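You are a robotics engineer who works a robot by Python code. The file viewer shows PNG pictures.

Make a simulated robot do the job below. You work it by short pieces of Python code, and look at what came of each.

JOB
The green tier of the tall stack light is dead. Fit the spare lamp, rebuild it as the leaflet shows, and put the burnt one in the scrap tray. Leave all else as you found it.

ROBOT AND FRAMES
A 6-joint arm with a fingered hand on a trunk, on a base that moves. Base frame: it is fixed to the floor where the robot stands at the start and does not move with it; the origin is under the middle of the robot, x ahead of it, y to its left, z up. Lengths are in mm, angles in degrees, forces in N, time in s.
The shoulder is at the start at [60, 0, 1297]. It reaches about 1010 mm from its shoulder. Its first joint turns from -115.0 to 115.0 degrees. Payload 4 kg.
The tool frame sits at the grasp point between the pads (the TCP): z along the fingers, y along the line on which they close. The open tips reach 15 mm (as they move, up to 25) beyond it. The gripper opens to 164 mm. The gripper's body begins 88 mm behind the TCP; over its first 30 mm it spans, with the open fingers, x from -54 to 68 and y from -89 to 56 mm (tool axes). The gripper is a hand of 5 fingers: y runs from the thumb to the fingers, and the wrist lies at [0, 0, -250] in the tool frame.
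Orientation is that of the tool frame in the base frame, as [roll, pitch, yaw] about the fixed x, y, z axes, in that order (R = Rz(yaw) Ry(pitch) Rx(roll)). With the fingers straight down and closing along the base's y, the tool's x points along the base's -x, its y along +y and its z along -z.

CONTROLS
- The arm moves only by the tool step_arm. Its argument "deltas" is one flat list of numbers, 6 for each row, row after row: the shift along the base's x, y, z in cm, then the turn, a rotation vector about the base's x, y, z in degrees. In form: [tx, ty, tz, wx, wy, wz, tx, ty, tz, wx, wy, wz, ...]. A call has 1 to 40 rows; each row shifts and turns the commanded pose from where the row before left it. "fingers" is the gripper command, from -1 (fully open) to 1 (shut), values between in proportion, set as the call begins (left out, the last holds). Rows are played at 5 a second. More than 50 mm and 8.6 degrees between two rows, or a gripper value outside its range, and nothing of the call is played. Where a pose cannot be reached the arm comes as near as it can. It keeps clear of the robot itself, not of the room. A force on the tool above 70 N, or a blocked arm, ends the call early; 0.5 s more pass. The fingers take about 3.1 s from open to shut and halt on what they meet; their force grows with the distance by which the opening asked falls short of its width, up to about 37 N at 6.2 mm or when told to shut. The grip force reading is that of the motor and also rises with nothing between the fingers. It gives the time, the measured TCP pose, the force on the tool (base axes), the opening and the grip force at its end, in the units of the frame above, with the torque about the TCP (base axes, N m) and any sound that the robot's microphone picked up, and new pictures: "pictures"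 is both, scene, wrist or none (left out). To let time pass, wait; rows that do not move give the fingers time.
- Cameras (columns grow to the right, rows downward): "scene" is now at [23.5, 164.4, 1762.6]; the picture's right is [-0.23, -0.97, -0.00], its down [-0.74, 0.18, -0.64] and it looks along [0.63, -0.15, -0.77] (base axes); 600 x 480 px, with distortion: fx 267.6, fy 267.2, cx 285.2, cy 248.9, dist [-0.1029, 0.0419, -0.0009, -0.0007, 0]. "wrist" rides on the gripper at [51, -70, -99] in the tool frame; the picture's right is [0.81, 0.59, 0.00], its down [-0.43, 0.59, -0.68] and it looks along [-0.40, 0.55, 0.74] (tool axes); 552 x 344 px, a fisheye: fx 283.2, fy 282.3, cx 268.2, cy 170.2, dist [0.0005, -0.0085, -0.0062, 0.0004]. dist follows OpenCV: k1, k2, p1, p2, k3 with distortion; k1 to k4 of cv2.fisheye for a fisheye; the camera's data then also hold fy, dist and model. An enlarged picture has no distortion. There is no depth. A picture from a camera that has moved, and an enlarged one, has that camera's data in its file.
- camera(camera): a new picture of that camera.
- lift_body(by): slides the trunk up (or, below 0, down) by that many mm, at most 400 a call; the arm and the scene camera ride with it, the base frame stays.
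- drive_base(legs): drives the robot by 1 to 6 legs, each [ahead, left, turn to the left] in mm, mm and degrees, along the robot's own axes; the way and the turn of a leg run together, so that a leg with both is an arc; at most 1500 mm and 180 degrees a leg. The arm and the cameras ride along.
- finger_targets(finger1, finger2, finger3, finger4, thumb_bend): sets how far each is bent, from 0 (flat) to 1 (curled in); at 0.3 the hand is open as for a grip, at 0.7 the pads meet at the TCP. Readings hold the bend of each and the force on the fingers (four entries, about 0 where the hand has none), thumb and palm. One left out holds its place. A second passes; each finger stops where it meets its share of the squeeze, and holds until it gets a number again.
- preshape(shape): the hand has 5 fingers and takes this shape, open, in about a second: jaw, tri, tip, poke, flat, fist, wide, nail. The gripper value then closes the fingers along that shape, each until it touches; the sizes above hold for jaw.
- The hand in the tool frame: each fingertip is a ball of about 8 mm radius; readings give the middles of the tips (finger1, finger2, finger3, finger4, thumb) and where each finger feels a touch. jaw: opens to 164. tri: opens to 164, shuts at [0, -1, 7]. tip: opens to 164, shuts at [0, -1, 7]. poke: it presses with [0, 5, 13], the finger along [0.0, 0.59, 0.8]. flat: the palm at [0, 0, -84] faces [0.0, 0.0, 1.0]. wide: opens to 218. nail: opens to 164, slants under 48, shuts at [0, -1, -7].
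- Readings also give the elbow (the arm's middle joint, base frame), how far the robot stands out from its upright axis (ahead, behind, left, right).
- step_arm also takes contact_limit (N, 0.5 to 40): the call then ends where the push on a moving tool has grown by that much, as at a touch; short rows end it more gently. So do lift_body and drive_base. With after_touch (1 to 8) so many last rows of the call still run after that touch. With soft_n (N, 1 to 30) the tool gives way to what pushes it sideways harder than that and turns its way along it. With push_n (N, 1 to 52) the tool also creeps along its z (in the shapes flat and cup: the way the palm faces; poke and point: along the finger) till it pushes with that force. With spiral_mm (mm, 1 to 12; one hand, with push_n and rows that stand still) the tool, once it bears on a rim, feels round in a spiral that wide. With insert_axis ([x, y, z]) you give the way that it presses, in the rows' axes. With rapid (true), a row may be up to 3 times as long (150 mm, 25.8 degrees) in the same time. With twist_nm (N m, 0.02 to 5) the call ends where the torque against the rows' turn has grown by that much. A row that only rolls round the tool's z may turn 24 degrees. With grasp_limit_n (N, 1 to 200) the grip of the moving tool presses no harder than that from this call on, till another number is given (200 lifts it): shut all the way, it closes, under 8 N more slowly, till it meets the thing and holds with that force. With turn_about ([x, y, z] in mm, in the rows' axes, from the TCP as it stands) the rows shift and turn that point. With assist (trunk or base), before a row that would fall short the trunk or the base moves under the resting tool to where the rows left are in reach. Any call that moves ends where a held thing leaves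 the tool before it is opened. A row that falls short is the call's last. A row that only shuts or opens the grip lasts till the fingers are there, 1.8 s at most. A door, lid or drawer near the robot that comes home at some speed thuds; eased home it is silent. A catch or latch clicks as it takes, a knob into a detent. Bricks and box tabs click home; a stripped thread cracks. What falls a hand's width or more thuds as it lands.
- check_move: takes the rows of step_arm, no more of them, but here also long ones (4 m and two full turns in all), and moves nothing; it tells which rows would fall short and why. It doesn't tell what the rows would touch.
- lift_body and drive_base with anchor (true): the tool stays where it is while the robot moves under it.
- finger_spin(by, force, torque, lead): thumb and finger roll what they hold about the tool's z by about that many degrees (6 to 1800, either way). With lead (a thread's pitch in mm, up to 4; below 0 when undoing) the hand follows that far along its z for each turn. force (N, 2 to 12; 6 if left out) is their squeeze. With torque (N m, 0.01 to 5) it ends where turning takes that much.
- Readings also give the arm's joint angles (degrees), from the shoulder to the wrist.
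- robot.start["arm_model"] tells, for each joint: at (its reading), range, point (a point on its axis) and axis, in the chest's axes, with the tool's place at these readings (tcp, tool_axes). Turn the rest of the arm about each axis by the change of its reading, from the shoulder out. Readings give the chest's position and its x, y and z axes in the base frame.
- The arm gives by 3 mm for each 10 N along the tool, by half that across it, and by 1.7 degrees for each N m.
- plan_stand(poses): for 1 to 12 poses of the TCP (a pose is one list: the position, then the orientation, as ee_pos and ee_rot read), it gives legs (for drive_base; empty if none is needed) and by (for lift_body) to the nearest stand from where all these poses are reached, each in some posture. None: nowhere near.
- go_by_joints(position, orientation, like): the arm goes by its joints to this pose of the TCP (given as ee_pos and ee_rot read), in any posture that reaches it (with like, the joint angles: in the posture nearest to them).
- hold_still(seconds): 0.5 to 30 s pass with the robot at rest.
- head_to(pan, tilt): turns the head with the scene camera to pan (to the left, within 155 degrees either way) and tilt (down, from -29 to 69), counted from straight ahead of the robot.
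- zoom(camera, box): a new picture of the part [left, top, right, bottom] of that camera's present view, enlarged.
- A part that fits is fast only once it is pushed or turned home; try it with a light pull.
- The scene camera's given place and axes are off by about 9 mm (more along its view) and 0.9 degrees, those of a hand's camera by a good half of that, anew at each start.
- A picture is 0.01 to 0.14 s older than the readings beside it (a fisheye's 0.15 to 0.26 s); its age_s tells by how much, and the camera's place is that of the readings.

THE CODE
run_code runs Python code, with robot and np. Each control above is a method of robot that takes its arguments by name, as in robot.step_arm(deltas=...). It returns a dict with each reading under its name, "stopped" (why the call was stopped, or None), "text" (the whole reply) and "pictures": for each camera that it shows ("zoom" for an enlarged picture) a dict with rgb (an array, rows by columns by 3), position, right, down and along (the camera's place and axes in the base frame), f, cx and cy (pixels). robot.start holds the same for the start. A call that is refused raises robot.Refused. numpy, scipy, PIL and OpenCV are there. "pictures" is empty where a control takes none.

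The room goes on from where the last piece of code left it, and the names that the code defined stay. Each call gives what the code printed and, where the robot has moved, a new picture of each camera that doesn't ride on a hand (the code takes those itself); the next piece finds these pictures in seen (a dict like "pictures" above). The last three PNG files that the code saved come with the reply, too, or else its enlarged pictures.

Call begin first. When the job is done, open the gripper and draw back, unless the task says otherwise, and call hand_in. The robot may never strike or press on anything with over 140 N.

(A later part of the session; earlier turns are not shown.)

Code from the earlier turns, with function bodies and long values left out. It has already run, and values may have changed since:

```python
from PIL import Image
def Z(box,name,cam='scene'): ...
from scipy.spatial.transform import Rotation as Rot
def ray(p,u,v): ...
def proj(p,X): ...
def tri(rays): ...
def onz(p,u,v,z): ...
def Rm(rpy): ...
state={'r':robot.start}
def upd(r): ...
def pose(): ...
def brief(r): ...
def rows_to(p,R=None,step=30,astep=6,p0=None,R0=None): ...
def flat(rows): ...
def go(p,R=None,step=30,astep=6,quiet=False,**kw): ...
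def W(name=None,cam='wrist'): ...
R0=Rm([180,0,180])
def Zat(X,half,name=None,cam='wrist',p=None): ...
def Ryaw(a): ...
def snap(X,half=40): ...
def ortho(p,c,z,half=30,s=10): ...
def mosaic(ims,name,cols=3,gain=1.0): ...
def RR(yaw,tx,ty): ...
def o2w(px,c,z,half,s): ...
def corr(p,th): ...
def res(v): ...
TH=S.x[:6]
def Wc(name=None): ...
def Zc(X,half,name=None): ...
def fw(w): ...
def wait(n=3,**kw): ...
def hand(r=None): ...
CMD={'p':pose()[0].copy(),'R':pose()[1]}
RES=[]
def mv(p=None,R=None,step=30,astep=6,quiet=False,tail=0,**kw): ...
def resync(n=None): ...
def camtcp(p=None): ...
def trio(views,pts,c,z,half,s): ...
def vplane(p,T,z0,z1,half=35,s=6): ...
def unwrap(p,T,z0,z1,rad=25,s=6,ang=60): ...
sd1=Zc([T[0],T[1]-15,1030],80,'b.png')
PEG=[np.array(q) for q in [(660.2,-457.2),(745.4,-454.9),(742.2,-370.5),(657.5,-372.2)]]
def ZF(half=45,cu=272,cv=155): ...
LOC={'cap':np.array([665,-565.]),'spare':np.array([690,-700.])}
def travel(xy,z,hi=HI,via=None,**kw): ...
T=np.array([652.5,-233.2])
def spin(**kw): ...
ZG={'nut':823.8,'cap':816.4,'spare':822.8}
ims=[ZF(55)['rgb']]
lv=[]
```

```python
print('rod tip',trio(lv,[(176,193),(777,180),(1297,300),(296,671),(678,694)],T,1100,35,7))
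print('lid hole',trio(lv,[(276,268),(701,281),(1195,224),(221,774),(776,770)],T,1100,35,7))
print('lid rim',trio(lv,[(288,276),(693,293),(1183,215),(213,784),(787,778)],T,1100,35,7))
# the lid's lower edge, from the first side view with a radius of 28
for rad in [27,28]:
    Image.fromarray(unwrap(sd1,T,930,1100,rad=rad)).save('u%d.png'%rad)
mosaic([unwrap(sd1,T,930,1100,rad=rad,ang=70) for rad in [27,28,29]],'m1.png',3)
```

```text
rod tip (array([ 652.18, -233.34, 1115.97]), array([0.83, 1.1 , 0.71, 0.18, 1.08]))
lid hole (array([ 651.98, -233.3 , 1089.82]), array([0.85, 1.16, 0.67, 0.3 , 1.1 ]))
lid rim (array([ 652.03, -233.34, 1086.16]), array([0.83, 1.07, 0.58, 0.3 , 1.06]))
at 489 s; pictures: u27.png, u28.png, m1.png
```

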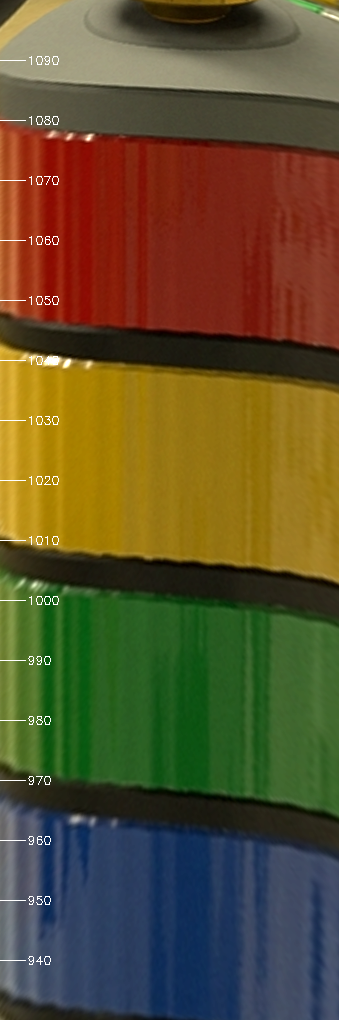

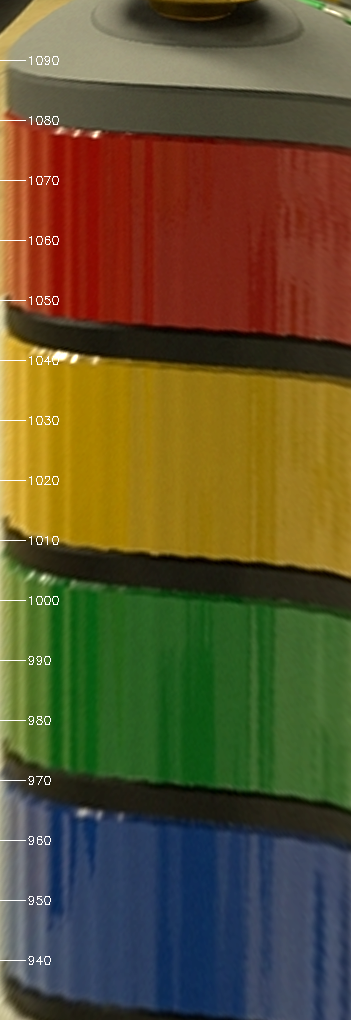

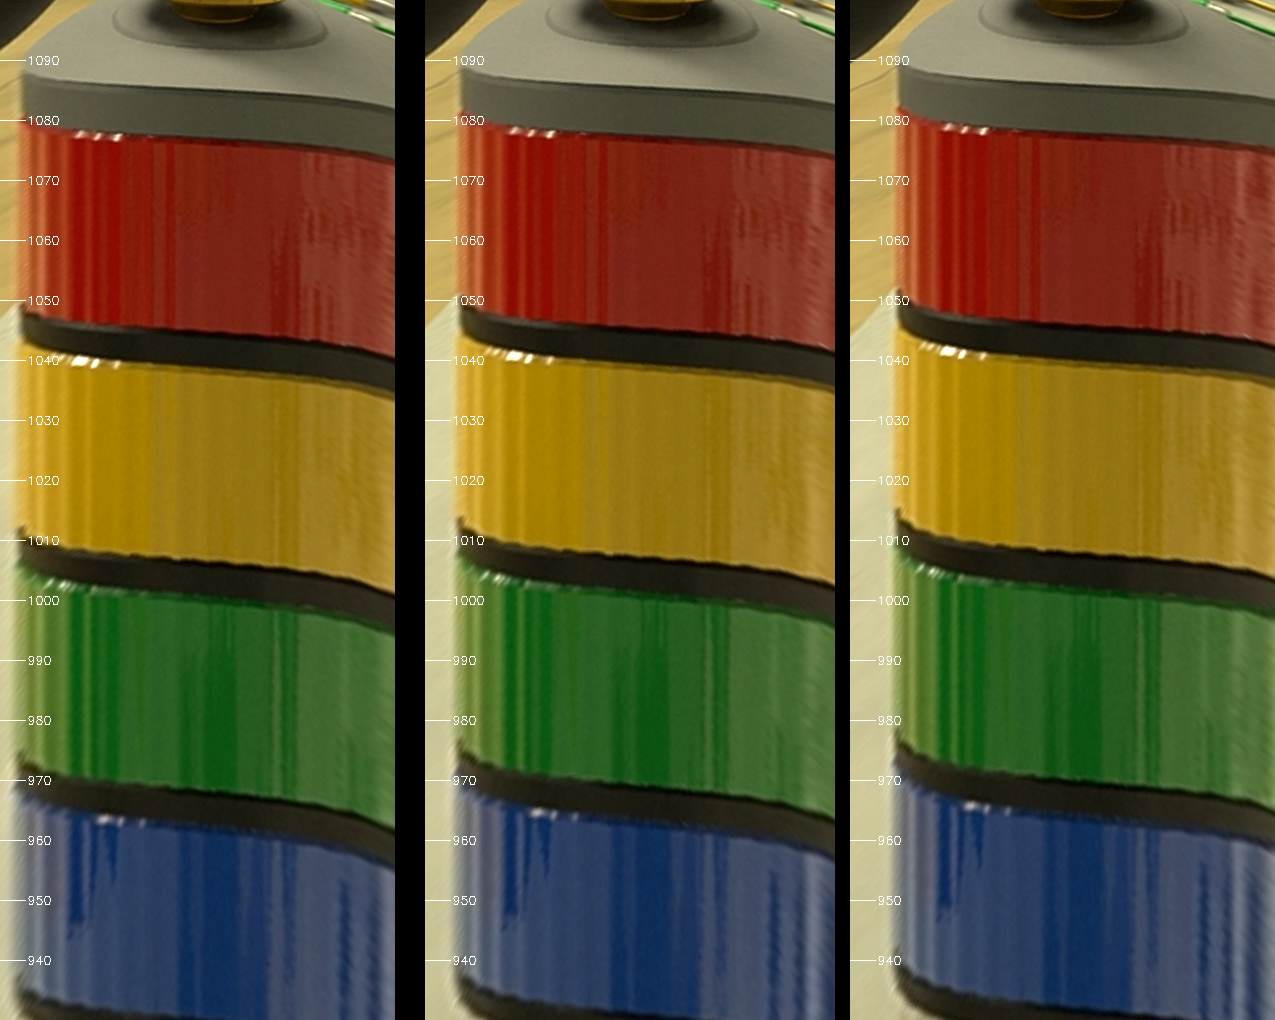

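```python
T=np.array([652.3,-233.3])
def touch(): print('touch',state['r'].get('touch'))
mv([*T,1105],R0,step=8,fingers=fw(72))
mv([*T,1089.7],step=2,contact_limit=3,tail=1)
ims=[ZF(80)['rgb']]
r=wait(10,fingers=1,grasp_limit_n=7); brief(r); hand(); touch()
ims.append(ZF(80)['rgb'])
mv([*T,1096],step=1,contact_limit=6,tail=1); hand(); touch()
ims.append(ZF(80)['rgb'])
mosaic(ims,'m1.png',3,1.6)
```

```text
cmd [ 652.3 -233.3 1105. ] t 490.1 pos [651.5, -231.9, 1105.9] rot [-179.8, 0.0, 179.6] F [-0.1, 0.1, 0.3] T [-0.01, -0.04, -0.03] w 71.3 ff 0.1 stop None
cmd [ 652.3 -233.3 1089.7] t 492.0 pos [652.8, -232.5, 1088.4] rot [-179.8, -0.1, 179.6] F [0.7, 0.1, 0.3] T [-0.01, -0.01, 0.01] w 71.3 ff 0.1 stop None
t 495.2 pos [652.7, -232.6, 1088.4] rot [-179.8, 0.0, 179.6] F [-0.6, -1.0, 0.8] T [0.01, -0.01, 0.0] w 51.3 ff 7.1 stop None
w 51.3 ff 7.1 [5.9, 5.3, 6.4, 5.8, 7.1, 0.0] tips [[30.7, -9.9, 5.8], [20.2, 27.6, 6.3], [-19.5, 27.2, 5.4], [-31.8, -9.3, 6.3], [0.0, -32.7, 5.6]]
touch [[25.1, -8.0, 6.6], [15.6, 23.0, 6.0], [-15.9, 23.5, 6.5], [-25.6, -9.0, 5.9], [-0.7, -27.5, 6.1]]
cmd [ 652.3 -233.3 1096. ] t 497.0 pos [650.9, -233.5, 1095.0] rot [-179.8, 0.0, 179.6] F [0.0, -1.3, -1.7] T [-0.01, 0.0, 0.02] w 51.3 ff 6.6 stop None
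w 51.3 ff 6.6 [6.1, 5.2, 6.2, 5.8, 7.3, 0.0] tips [[30.7, -9.9, 5.8], [19.4, 26.7, 6.5], [-19.5, 27.2, 5.4], [-31.8, -9.3, 6.3], [0.0, -32.7, 5.6]]
touch [[25.2, -8.5, 6.0], [15.5, 22.7, 5.8], [-16.6, 22.9, 6.0], [-25.8, -9.0, 6.2], [-1.0, -28.2, 6.0]]
at 497 s; pictures: scene, m1.png
```

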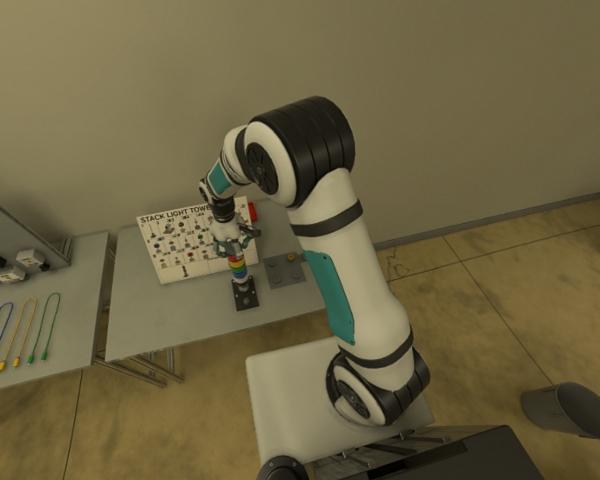

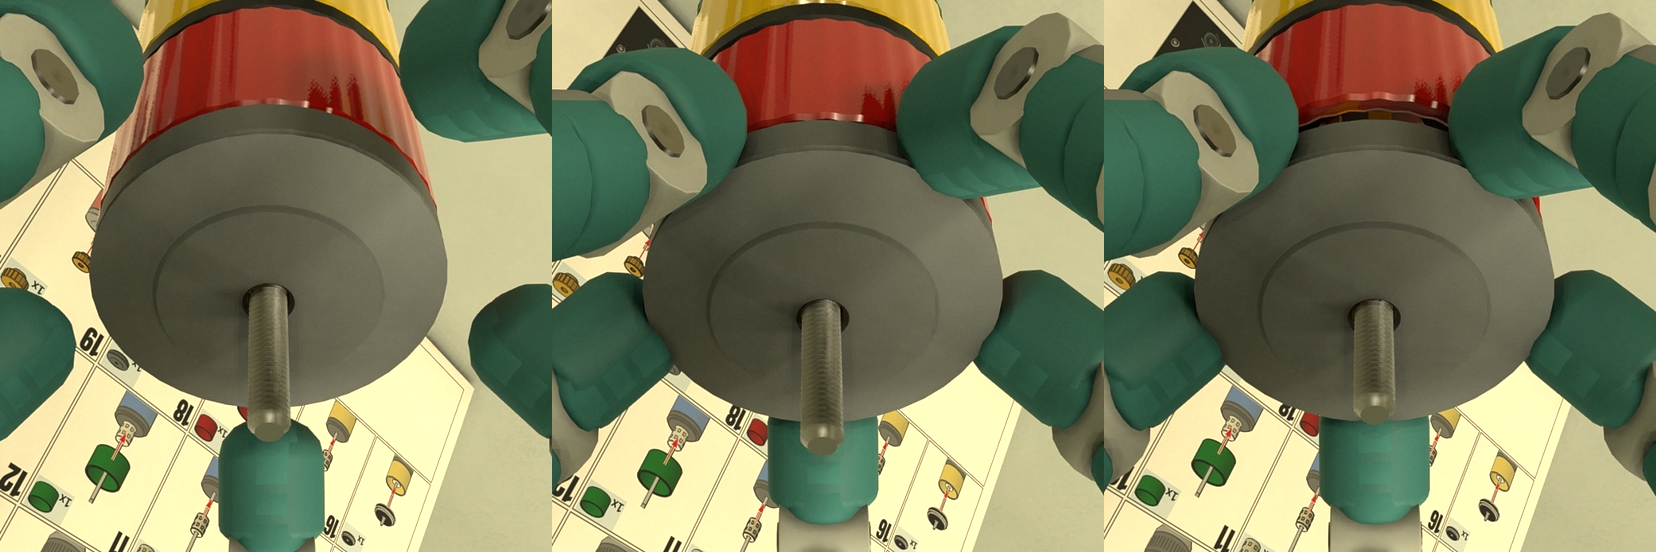

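```python
def still(s=0.5):
    r=upd(robot.hold_still(seconds=s)); return r
def mf(r=None):
    r=r or state['r']; return np.array(r.get('mean force',r['wrist_force']))
ZT={'lid':1089.7,'nut':1107.5,'cap':1123}
mv([*T,1105],step=2,contact_limit=6); still(1); print(mf())
lid_on=ZF(80)
mv([*T,1135],step=3,contact_limit=6); still(1); print(mf())
lid_off=ZF(80)
mv([*T,1170]); still()
ims=[lid_on['rgb'],lid_off['rgb'],ZF(80,272,110)['rgb']]
LOC['lid']=PEG[2]
travel(LOC['lid'],850); still()
ims.append(ZF(80,272,140)['rgb'])
mosaic(ims,'m1.png',2,1.6)
```

```text
cmd [ 652.3 -233.3 1105. ] t 498.4 pos [651.2, -232.6, 1105.2] rot [-179.8, 0.0, 179.6] F [-1.0, -0.5, 0.1] T [0.03, 0.01, 0.0] w 49.8 ff 7.3 stop None
[ 0.02 -0.05 -0.33]
cmd [ 652.3 -233.3 1135. ] t 501.8 pos [651.8, -233.0, 1136.5] rot [-179.9, 0.0, 179.6] F [-0.2, 0.2, -0.1] T [0.0, 0.0, 0.01] w 49.9 ff 6.5 stop None
[-0.08 -0.18 -0.13]
cmd [ 652.3 -233.3 1170. ] t 503.5 pos [651.4, -232.7, 1169.8] rot [-179.8, 0.0, 179.6] F [-0.1, 1.0, -0.5] T [-0.01, 0.02, 0.01] w 49.7 ff 6.7 stop None
cmd [ 742.2 -370.5  850. ] t 508.6 pos [742.3, -369.3, 849.5] rot [-179.8, -0.1, 179.6] F [-0.3, 0.3, -0.4] T [0.01, 0.0, 0.0] w 50.2 ff 6.8 stop None
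at 509 s; pictures: scene, m1.png
```

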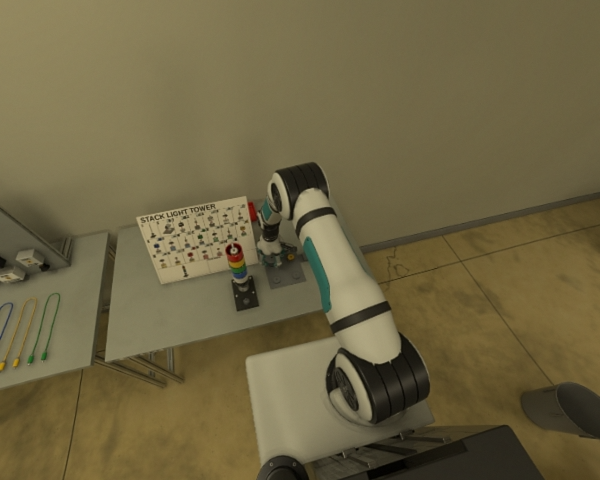

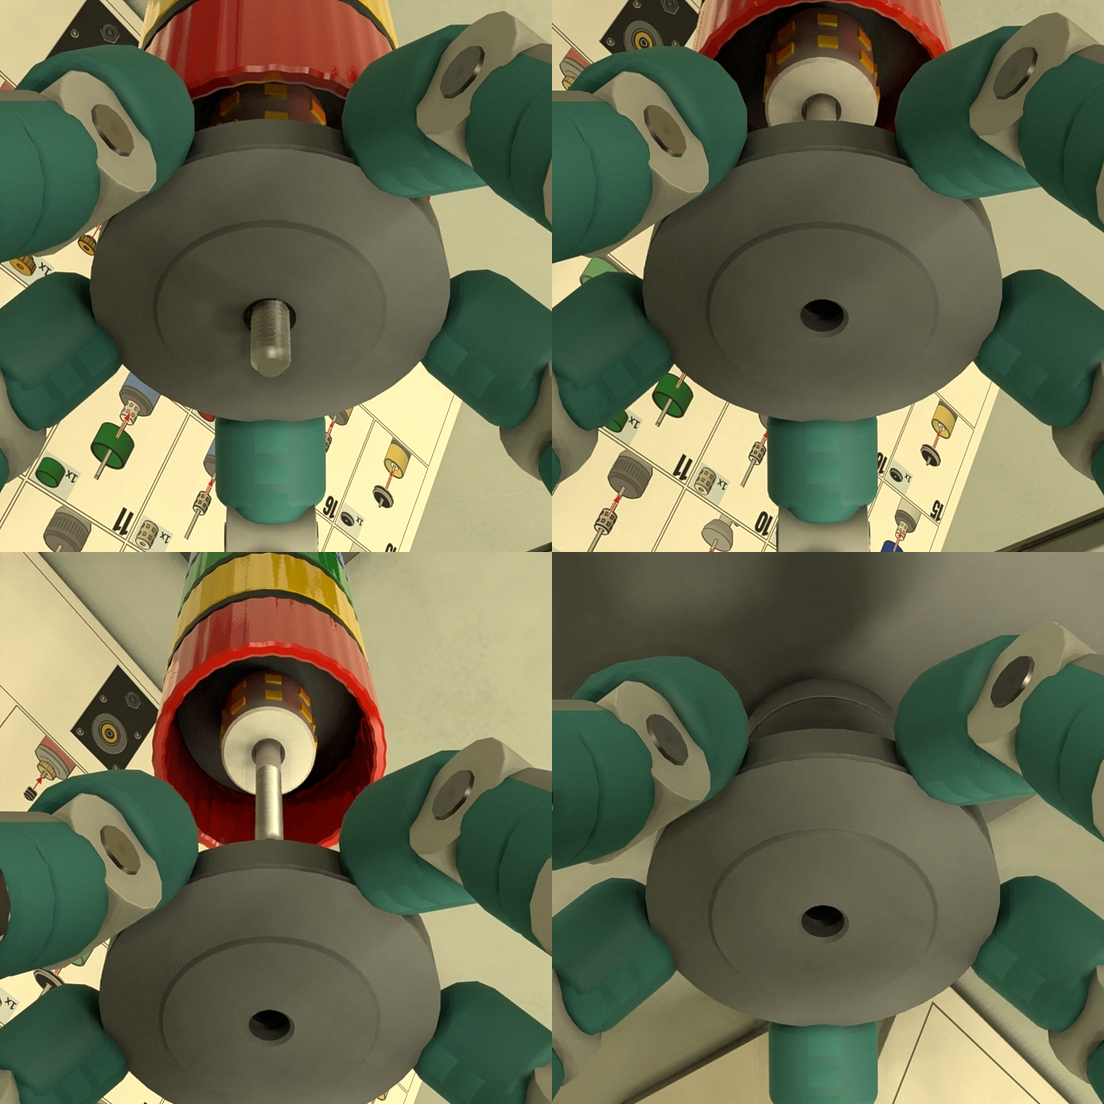

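```python
mv([*LOC['lid'],836],step=4)
mv([*LOC['lid'],816],step=0.7,contact_limit=2); still(1); print(mf()); hand()
Image.fromarray(np.clip(ZF(80)['rgb']*1.6,0,255).astype(np.uint8)).save('m1.png')
```

```text
cmd [ 742.2 -370.5  836. ] t 510.3 pos [741.1, -371.2, 835.9] rot [-179.7, -0.2, 179.6] F [0.3, 0.3, -0.1] T [0.01, 0.03, 0.01] w 50.1 ff 6.4 stop None
!! stopped in row 21: the force on the tool changed by as much as was asked; the commanded pose now lies on the row's line, as far along as the tool got []
cmd [ 742.2 -370.5  823.2] t 514.9 pos [740.7, -370.8, 823.2] rot [-179.7, -0.1, 179.6] F [0.6, -0.8, 0.4] T [0.0, -0.05, 0.04] w 50.5 ff 7.0 stop stopped in row 21: the force on the tool changed by as much as was asked; the commanded pose now lies on the row's line, as far along as the tool got
[-0.15 -0.22  0.82]
w 50.5 ff 6.7 [5.2, 6.1, 6.0, 6.5, 7.3, 0.1] tips [[31.1, -9.9, 6.1], [20.1, 27.2, 6.8], [-20.0, 27.5, 6.1], [-31.2, -9.7, 6.0], [0.3, -33.2, 7.0]]
at 516 s; pictures: scene, m1.png
```

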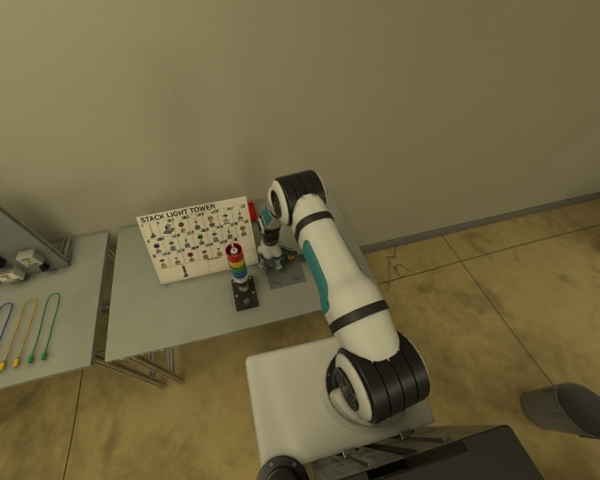

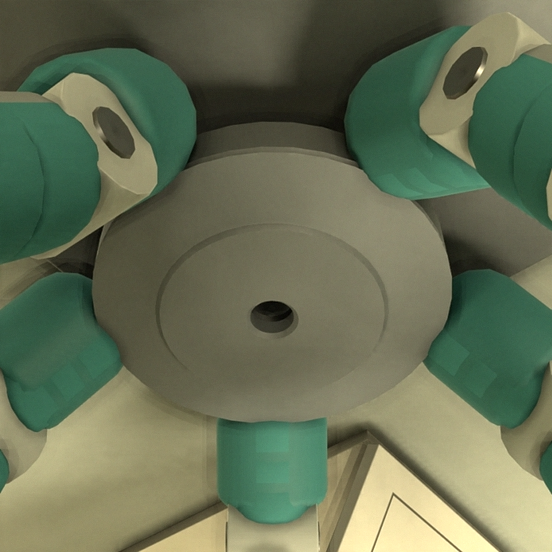

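```python
ZG['lid']=823.2
r=wait(6,fingers=fw(68)); still()
ims=[ZF(80)['rgb']]
mv([*LOC['lid'],860],step=6,quiet=True)
travel(T,1125,fingers=fw(74))
mv([*T,1095],step=8,quiet=True)
mv([*T,1072],step=3,contact_limit=3); still()
ims.append(ZF(80)['rgb'])
r=wait(10,fingers=1,grasp_limit_n=7); brief(r); hand(); touch()
mv([*T,1080],step=1,contact_limit=6); still(1); print(mf())
ims.append(ZF(80)['rgb']); ZT['red']=1072
mosaic(ims,'m1.png',3,1.6)
```

```text
cmd [ 652.3 -233.3 1125. ] t 525.8 pos [651.1, -232.7, 1125.2] rot [-179.7, 0.0, 179.6] F [0.0, -0.3, -0.1] T [0.0, -0.03, -0.02] w 73.2 ff 0.0 stop None
cmd [ 652.3 -233.3 1072. ] t 529.0 pos [652.1, -233.2, 1073.4] rot [-179.7, 0.0, 179.6] F [-0.7, 0.2, 1.0] T [0.02, -0.01, 0.02] w 73.2 ff 0.0 stop None
t 532.5 pos [652.1, -233.3, 1073.4] rot [-179.7, 0.0, 179.6] F [-0.4, -1.3, -0.3] T [-0.03, -0.05, -0.02] w 48.4 ff 6.6 stop None
w 48.4 ff 6.6 [6.3, 6.8, 6.9, 5.7, 9.0, 0.0] tips [[31.3, -10.1, 7.1], [20.0, 27.8, 6.4], [-20.0, 27.4, 7.0], [-32.1, -9.3, 6.2], [-0.2, -31.8, 7.1]]
touch [[24.6, -7.6, 6.8], [16.9, 22.7, 7.5], [-18.4, 23.0, 7.6], [-26.7, -8.4, 6.4], [-1.4, -26.3, 6.5]]
cmd [ 652.3 -233.3 1080. ] t 534.4 pos [652.5, -231.6, 1080.8] rot [-179.8, 0.0, 179.6] F [-0.1, -0.5, -0.5] T [0.0, -0.02, -0.01] w 49.1 ff 6.5 stop None
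[ 0.16 -0.1   0.11]
at 535 s; pictures: scene, m1.png
```

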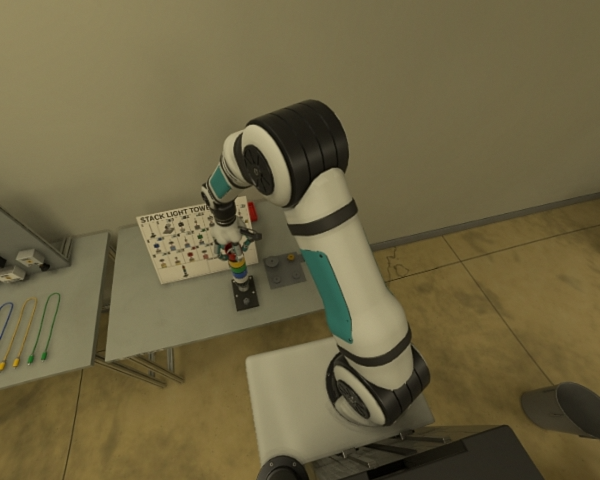

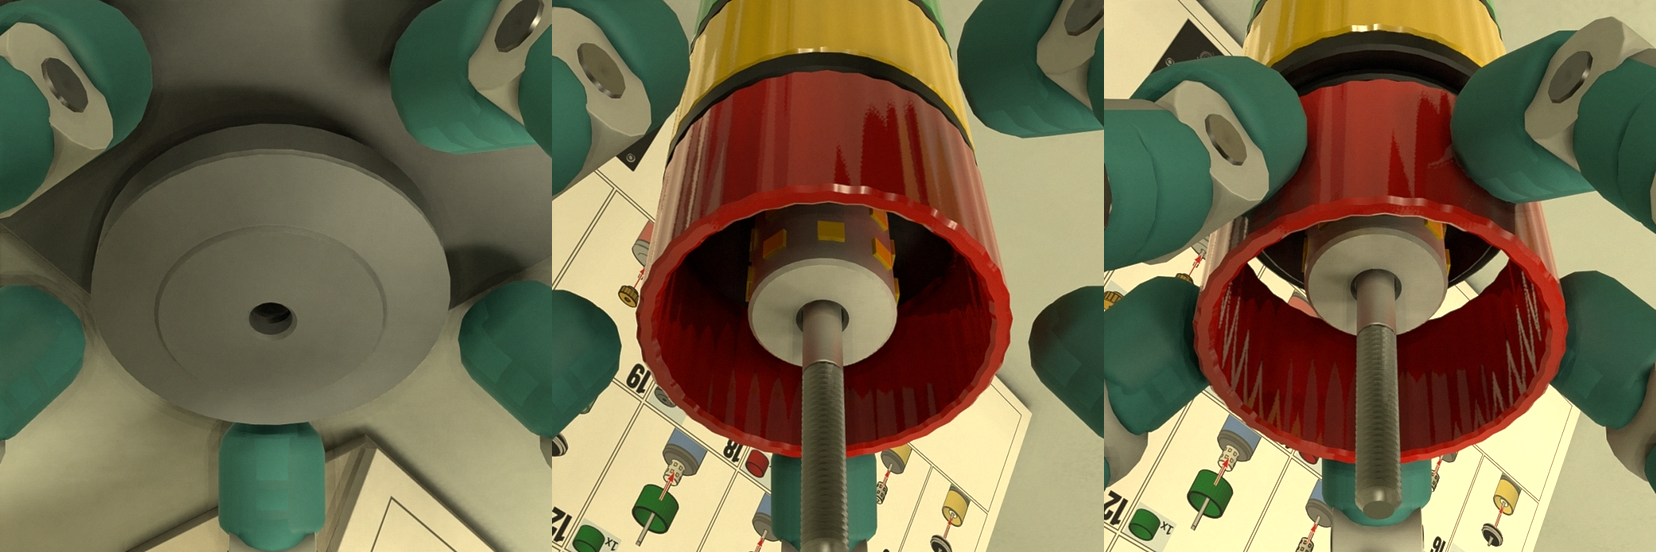

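```python
LOC['red']=np.array([578,-565.])
mv([*T,1150],step=6,contact_limit=5,quiet=True)
travel(LOC['red'],845)
mv([*LOC['red'],833],step=4,quiet=True)
mv([*LOC['red'],820],step=0.7,contact_limit=2); still(1); print(mf()); hand()
ZG['red']=CMD['p'][2]
ims=[ZF(80)['rgb']]
mosaic(ims,'m1.png',1,1.6)
```

```text
cmd [ 578. -565.  845.] t 545.2 pos [577.5, -563.0, 844.5] rot [-179.8, 0.0, 179.5] F [0.7, 0.7, -0.3] T [-0.04, 0.01, 0.02] w 48.2 ff 6.6 stop None
!! stopped in row 15: the force on the tool changed by as much as was asked; the commanded pose now lies on the row's line, as far along as the tool got []
cmd [ 578.  -565.   824.7] t 549.7 pos [577.8, -562.8, 824.7] rot [-179.8, -0.1, 179.5] F [-0.3, 0.5, 0.7] T [-0.01, 0.01, -0.06] w 48.3 ff 7.3 stop stopped in row 15: the force on the tool changed by as much as was asked; the commanded pose now lies on the row's line, as far along as the tool got
[0.   0.08 0.53]
w 48.3 ff 7.5 [5.3, 6.2, 7.3, 6.1, 7.8, 0.0] tips [[30.6, -10.2, 5.5], [20.0, 28.3, 6.6], [-19.9, 27.9, 7.0], [-32.1, -9.3, 6.2], [-0.6, -31.6, 7.0]]
at 551 s; pictures: scene, m1.png
```

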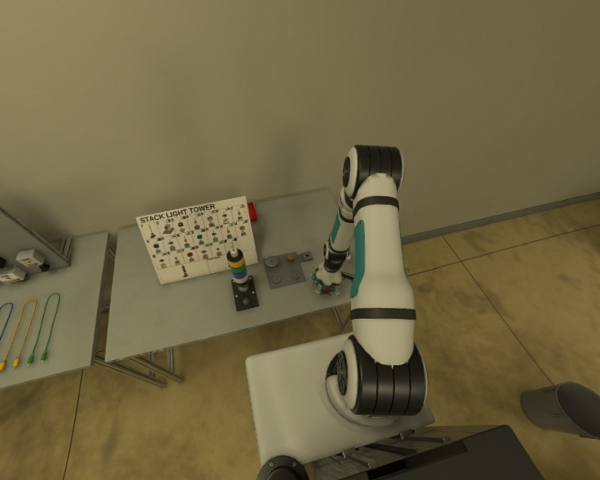

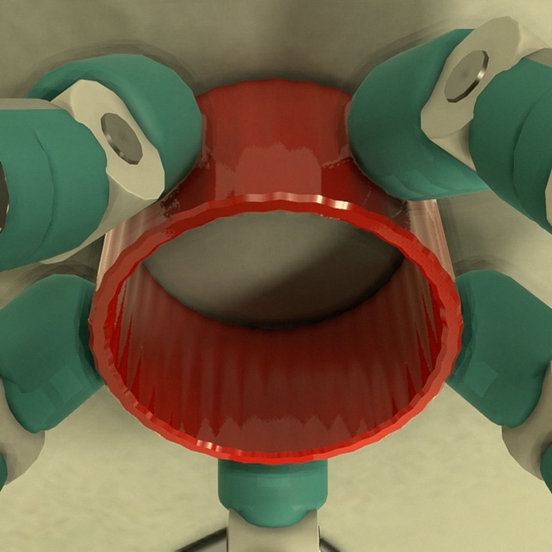

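```python
r=wait(6,fingers=fw(72)); still()
RES.clear()
mv([*LOC['red'],880],step=8,quiet=True,tail=2)
for z in [950,1020,1100,1170]: mv([*LOC['red'],z],quiet=True,tail=2)
mv([*T,1170],quiet=True,tail=2); mv([*T,1135],quiet=True,tail=2,fingers=fw(90))
print(np.array(RES))
def zsync(n=6):
    m=np.mean(RES[-n:],0); CMD['p'][2]+=m[2]; print('zsync',m); RES.clear()
zsync(7)
lv=[]
for yaw in [0,-170,0]:
    mv([*T,1105],Ryaw(yaw),astep=8,quiet=True); still(); lv.append(Zc([*T,1058],60))
mosaic([ortho(t,T,1060,40,7) for t in lv],'m2.png',3,1.6)
```

```text
[[-0.9  2.2 -0.7 -0.2  0.  -0.5]
 [-2.   1.3 -0.5 -0.2  0.  -0.5]
 [-1.1  1.9 -0.8 -0.2  0.  -0.5]
 [ 0.5  2.9 -1.3 -0.2  0.1 -0.5]
 [-1.2  0.2 -0.2 -0.2  0.  -0.5]
 [-0.4  0.7 -0.9 -0.3  0.  -0.5]
 [ 0.1  1.7 -0.4 -0.3  0.  -0.5]]
zsync [-0.71  1.56 -0.69 -0.23  0.02 -0.5 ]
at 577 s; pictures: scene, m2.png
```

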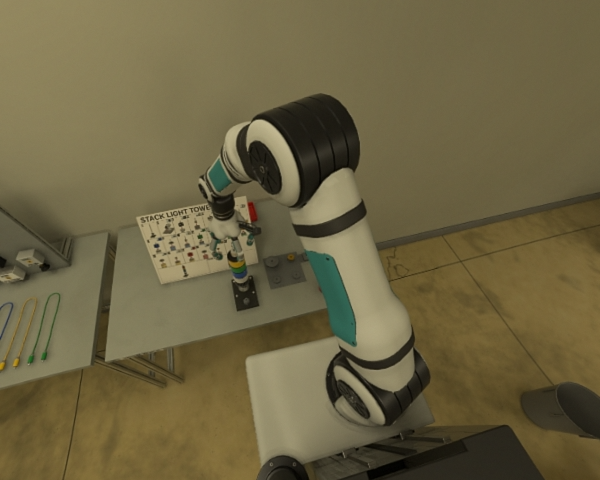

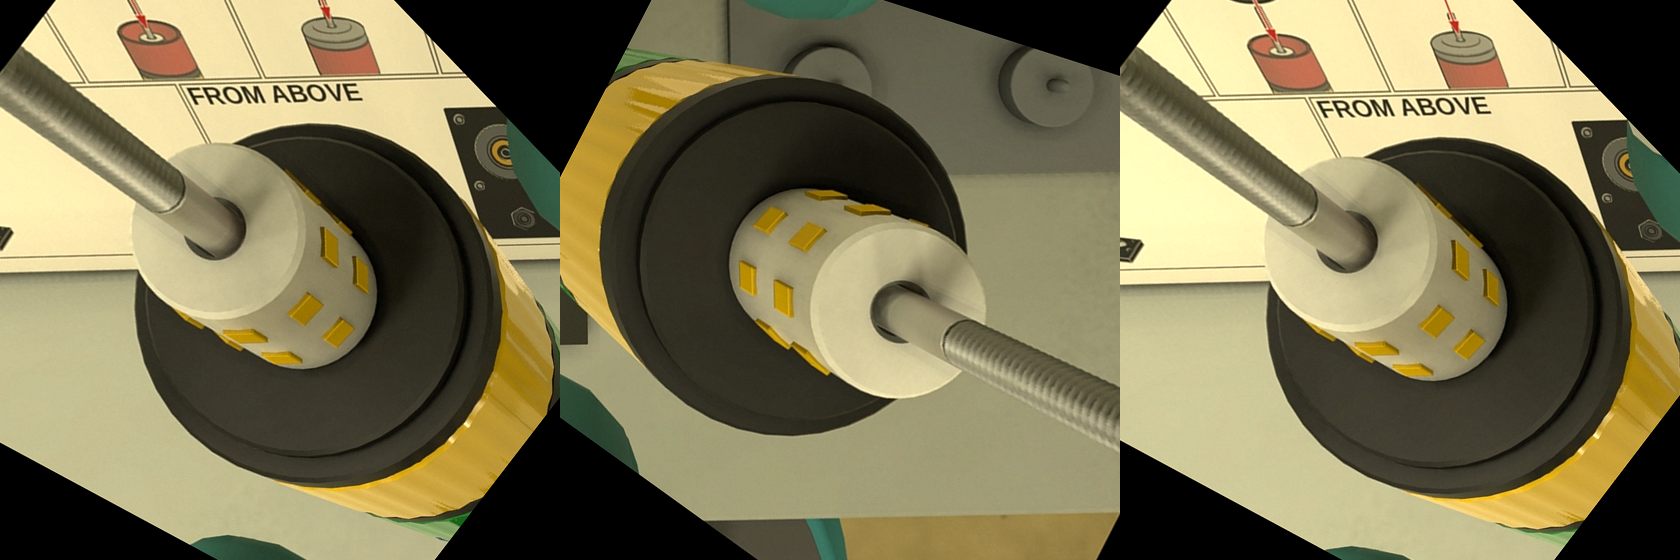

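```python
def uncorr(q,th=TH):
    B=np.stack([q['right'],q['down'],q['along']],1); A=B@Rot.from_rotvec(th[3:6],degrees=True).as_matrix().T
    p=dict(q); p['position']=q['position']-A@th[:3]; p['right'],p['down'],p['along']=A.T; return p
def atcmd(q,c):
    c0,R=camtcp(uncorr(q)); p=dict(q); p['position']=q['position']+(np.array(c)-c0); return p
for v in lv: print(camtcp(uncorr(v))[0]-[*T,1105])
lv2=[atcmd(v,[*T,1105]) for v in lv]
mosaic([ortho(t,T,1060,40,7) for t in lv2],'m2.png',3,1.6)
print('lamp top',trio(lv,[(214,228),(902,312),(1347,242)],T,1060,40,7))
print('div top',trio(lv,[(305,293),(799,258),(1436,305)],T,1060,40,7))
print('div rim',trio(lv,[(319,304),(784,255),(1450,317)],T,1060,40,7))
```

```text
[0.92 0.88 0.5 ]
[-0.38  0.3   0.96]
[-0.44  0.84 -0.47]
lamp top (array([ 652.43, -233.04, 1074.88]), array([1.13, 0.19, 1.07]))
div top (array([ 652.96, -232.96, 1049.92]), array([1.07, 0.24, 0.99]))
div rim (array([ 652.55, -233.06, 1045.59]), array([1.21, 0.53, 1.03]))
at 577 s; pictures: m2.png
```

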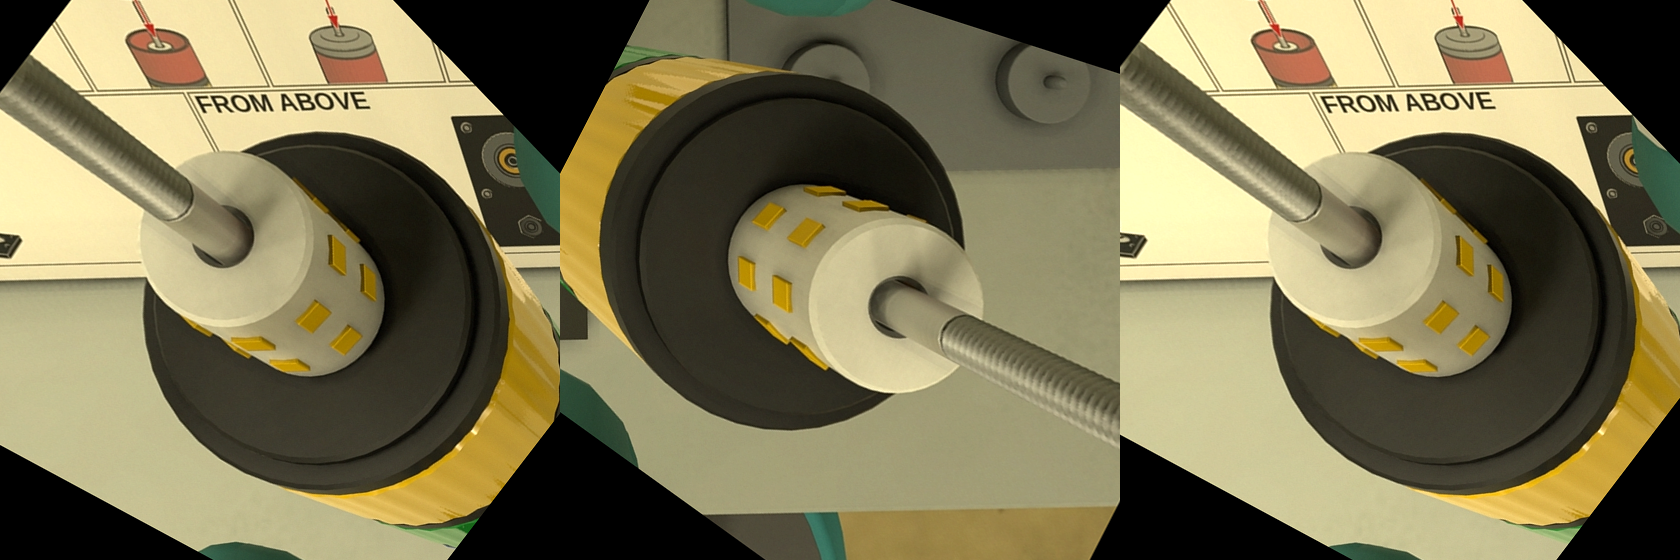

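```python
mv([*T,1095],R0,step=5,fingers=fw(40),tail=3,quiet=True)
mv([*T,1071],step=3,contact_limit=3); still()
ims=[ZF(55)['rgb']]
r=wait(8,fingers=1,grasp_limit_n=7); still(1); print(mf()); hand(); touch()
ims.append(ZF(55)['rgb']); ZT['rlamp']=1071
for z in [1080,1100,1120,1150]:
    r=mv([*T,z],step=3,contact_limit=6,quiet=True); still(1); print(z,mf()); ims.append(ZF(55)['rgb'])
    if r['stopped']: break
mosaic(ims,'m1.png',3,1.6)
```

```text
cmd [ 652.3 -233.3 1071. ] t 580.0 pos [653.3, -232.8, 1071.9] rot [-179.9, 0.0, 179.9] F [-0.6, -0.9, 0.6] T [0.02, 0.01, 0.02] w 39.7 ff 0.0 stop None
[ 0.75 -1.87 -0.22]
w 17.2 ff 7.2 [6.9, 6.1, 5.4, 8.2, 7.1, 0.0] tips [[16.0, -5.4, 7.4], [9.7, 14.8, 7.1], [-9.9, 14.5, 5.8], [-14.8, -5.1, 6.4], [-0.6, -16.6, 7.5]]
touch [[10.2, -3.5, 7.0], [7.3, 9.4, 6.7], [-6.6, 9.6, 6.7], [-9.5, -2.6, 6.7], [0.2, -11.1, 7.5]]
1080 [ 0.36 -1.78 -0.64]
1100 [ 0.55 -2.   -0.48]
1120 [ 0.28 -0.79  0.01]
1150 [-0.1   0.02  0.36]
at 595 s; pictures: scene, m1.png
```

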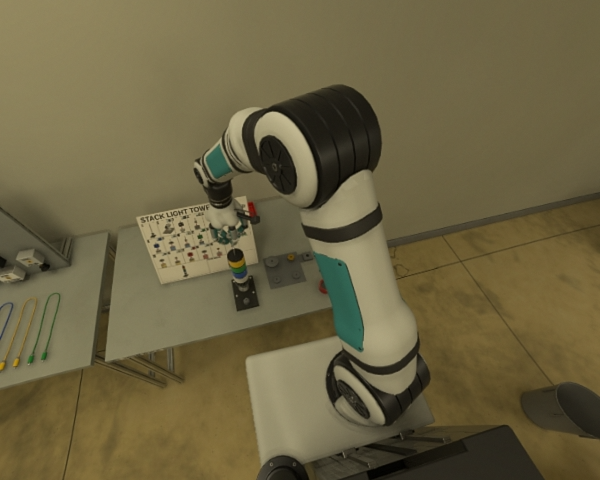

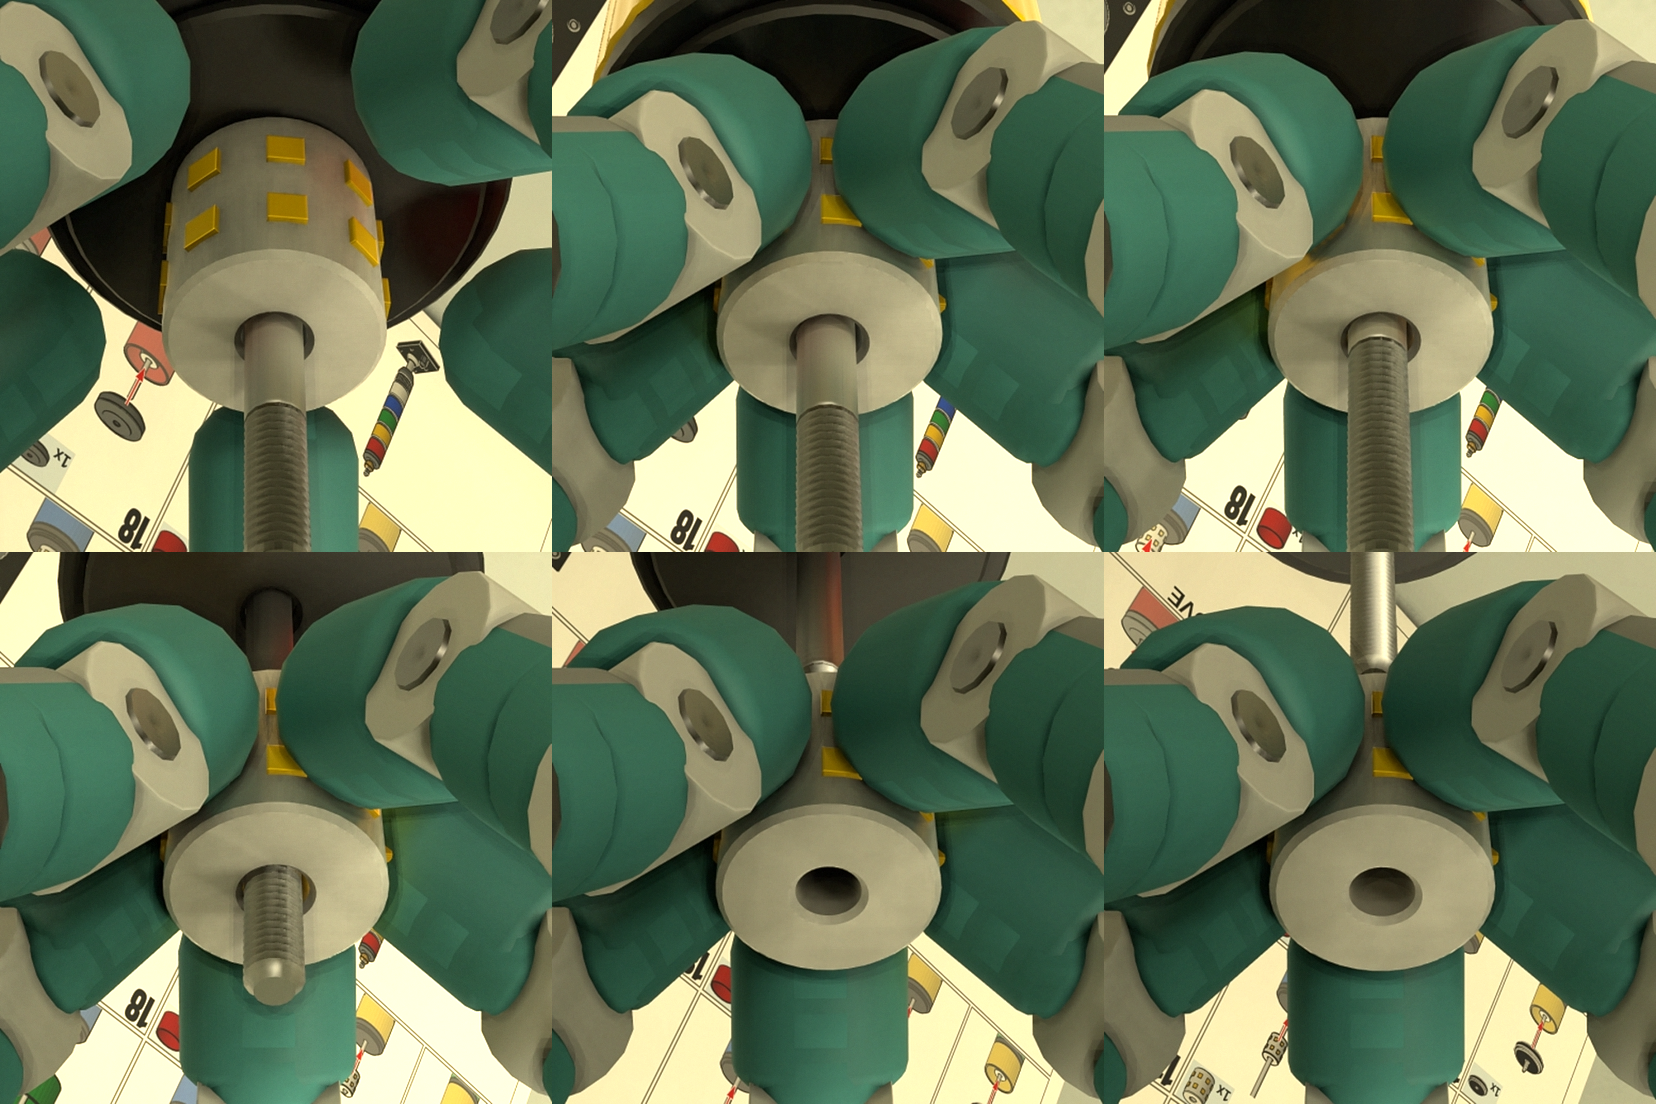

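```python
T=np.array([652.4,-233.7])
def put(name,zexp,w,lim=2,margin=9,below=6):
    xy=LOC[name]
    travel(xy,zexp+margin+12)
    mv([*xy,zexp+margin],step=4,quiet=True)
    r=mv([*xy,zexp-below],step=0.7,contact_limit=lim); still(1); print('F',mf())
    ZG[name]=CMD['p'][2]
    ok=bool(r['stopped']) and abs(CMD['p'][2]-zexp)<3.5
    im=ZF(80)['rgb']
    if not ok: print('NOT RELEASED'); return False,[im]
    wait(6,fingers=fw(w)); still(); im2=ZF(80)['rgb']
    RES.clear()
    mv([*xy,CMD['p'][2]+40],step=8,quiet=True,tail=2)
    im3=ZF(80,272,120)['rgb']
    for z in [950,1020,1100,1170]: mv([*xy,z],quiet=True,tail=1)
    zsync(5)
    return True,[im,im2,im3]
LOC['rlamp']=np.array([845,-530.])
ok,ims=put('rlamp',821.5,40)
mosaic(ims,'m1.png',3,1.6)
```

```text
cmd [ 845.  -530.   842.5] t 602.0 pos [846.5, -529.4, 844.0] rot [-179.9, 0.0, -180.0] F [0.1, -0.3, 0.3] T [0.0, 0.0, 0.04] w 17.8 ff 6.6 stop None
!! stopped in row 18: the force on the tool changed by as much as was asked; the commanded pose now lies on the row's line, as far along as the tool got []
cmd [ 845.  -530.   819.9] t 607.1 pos [846.8, -529.7, 819.9] rot [-179.9, 0.0, 179.9] F [0.7, -0.2, 1.2] T [-0.01, -0.02, 0.01] w 17.1 ff 6.5 stop stopped in row 18: the force on the tool changed by as much as was asked; the commanded pose now lies on the row's line, as far along as the tool got
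F [ 0.08 -0.02  0.86]
zsync [ 0.6   1.72  0.58 -0.1  -0.02 -0.1 ]
at 617 s; pictures: scene, m1.png
```

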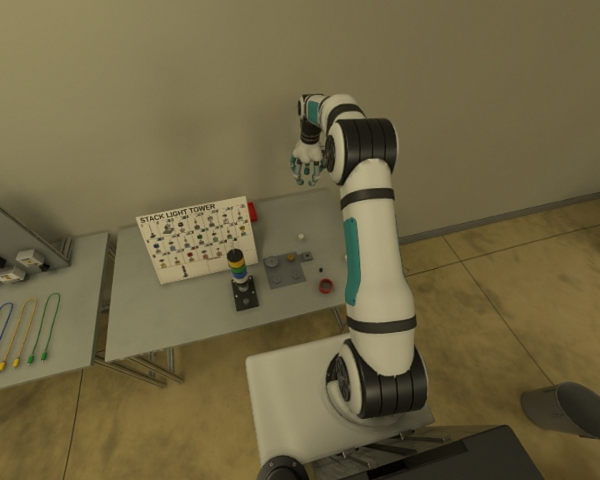

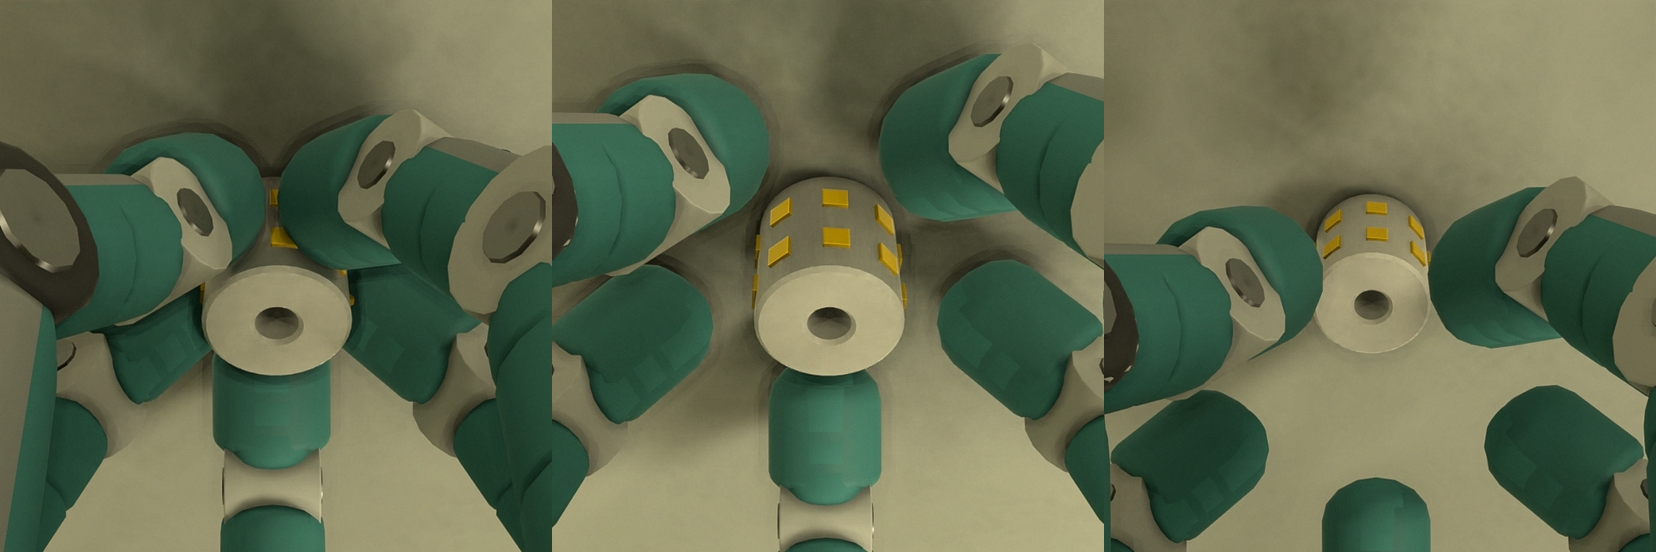

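```python
travel(T,1125,fingers=fw(72))
mv([*T,1070],step=8,quiet=True)
mv([*T,1049.9],step=3,contact_limit=3); still()
ims=[ZF(80)['rgb']]
r=wait(10,fingers=1,grasp_limit_n=5); still(1); print(mf()); hand(); touch()
ims.append(ZF(80)['rgb'])
mv([*T,1057],step=1,contact_limit=6); still(1); print(mf()); hand(); touch()
ims.append(ZF(80)['rgb']); ZT['div15']=1049.9
mosaic(ims,'m1.png',3,1.8)
```

```text
cmd [ 652.4 -233.7 1125. ] t 621.4 pos [650.9, -232.5, 1125.8] rot [-179.9, 0.0, 179.9] F [0.7, -0.7, 0.5] T [0.0, -0.02, -0.01] w 71.7 ff 0.0 stop None
cmd [ 652.4 -233.7 1049.9] t 624.9 pos [651.5, -232.4, 1050.1] rot [-179.9, 0.0, -180.0] F [-0.4, -0.1, -0.3] T [-0.02, -0.01, 0.0] w 71.7 ff 0.0 stop None
[ 0.17 -0.3   0.66]
w 48.1 ff 5.2 [4.0, 3.6, 4.8, 4.5, 5.1, 0.0] tips [[31.0, -9.4, 7.3], [18.9, 27.0, 6.3], [-18.7, 25.9, 7.5], [-30.8, -10.1, 5.8], [0.1, -32.1, 6.9]]
touch [[26.0, -8.6, 8.5], [15.0, 23.1, 6.8], [-15.8, 23.0, 7.7], [-26.1, -8.6, 8.3], [-1.1, -27.5, 7.4]]
cmd [ 652.4 -233.7 1057. ] t 631.7 pos [652.3, -232.0, 1057.0] rot [-179.9, 0.0, 179.9] F [-0.4, -1.9, -1.0] T [-0.02, -0.01, 0.03] w 48.3 ff 5.2 stop None
[-0.32 -1.6  -0.78]
w 48.3 ff 5.0 [3.7, 3.8, 4.4, 4.2, 5.5, 0.0] tips [[29.7, -8.6, 6.5], [18.9, 27.0, 6.3], [-18.7, 25.9, 7.5], [-30.8, -9.7, 6.9], [-0.2, -32.2, 5.4]]
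touch [[25.1, -8.1, 6.7], [15.3, 22.9, 6.2], [-15.9, 22.9, 7.5], [-25.5, -9.0, 6.9], [-0.7, -27.0, 5.3]]
at 633 s; pictures: scene, m1.png
```

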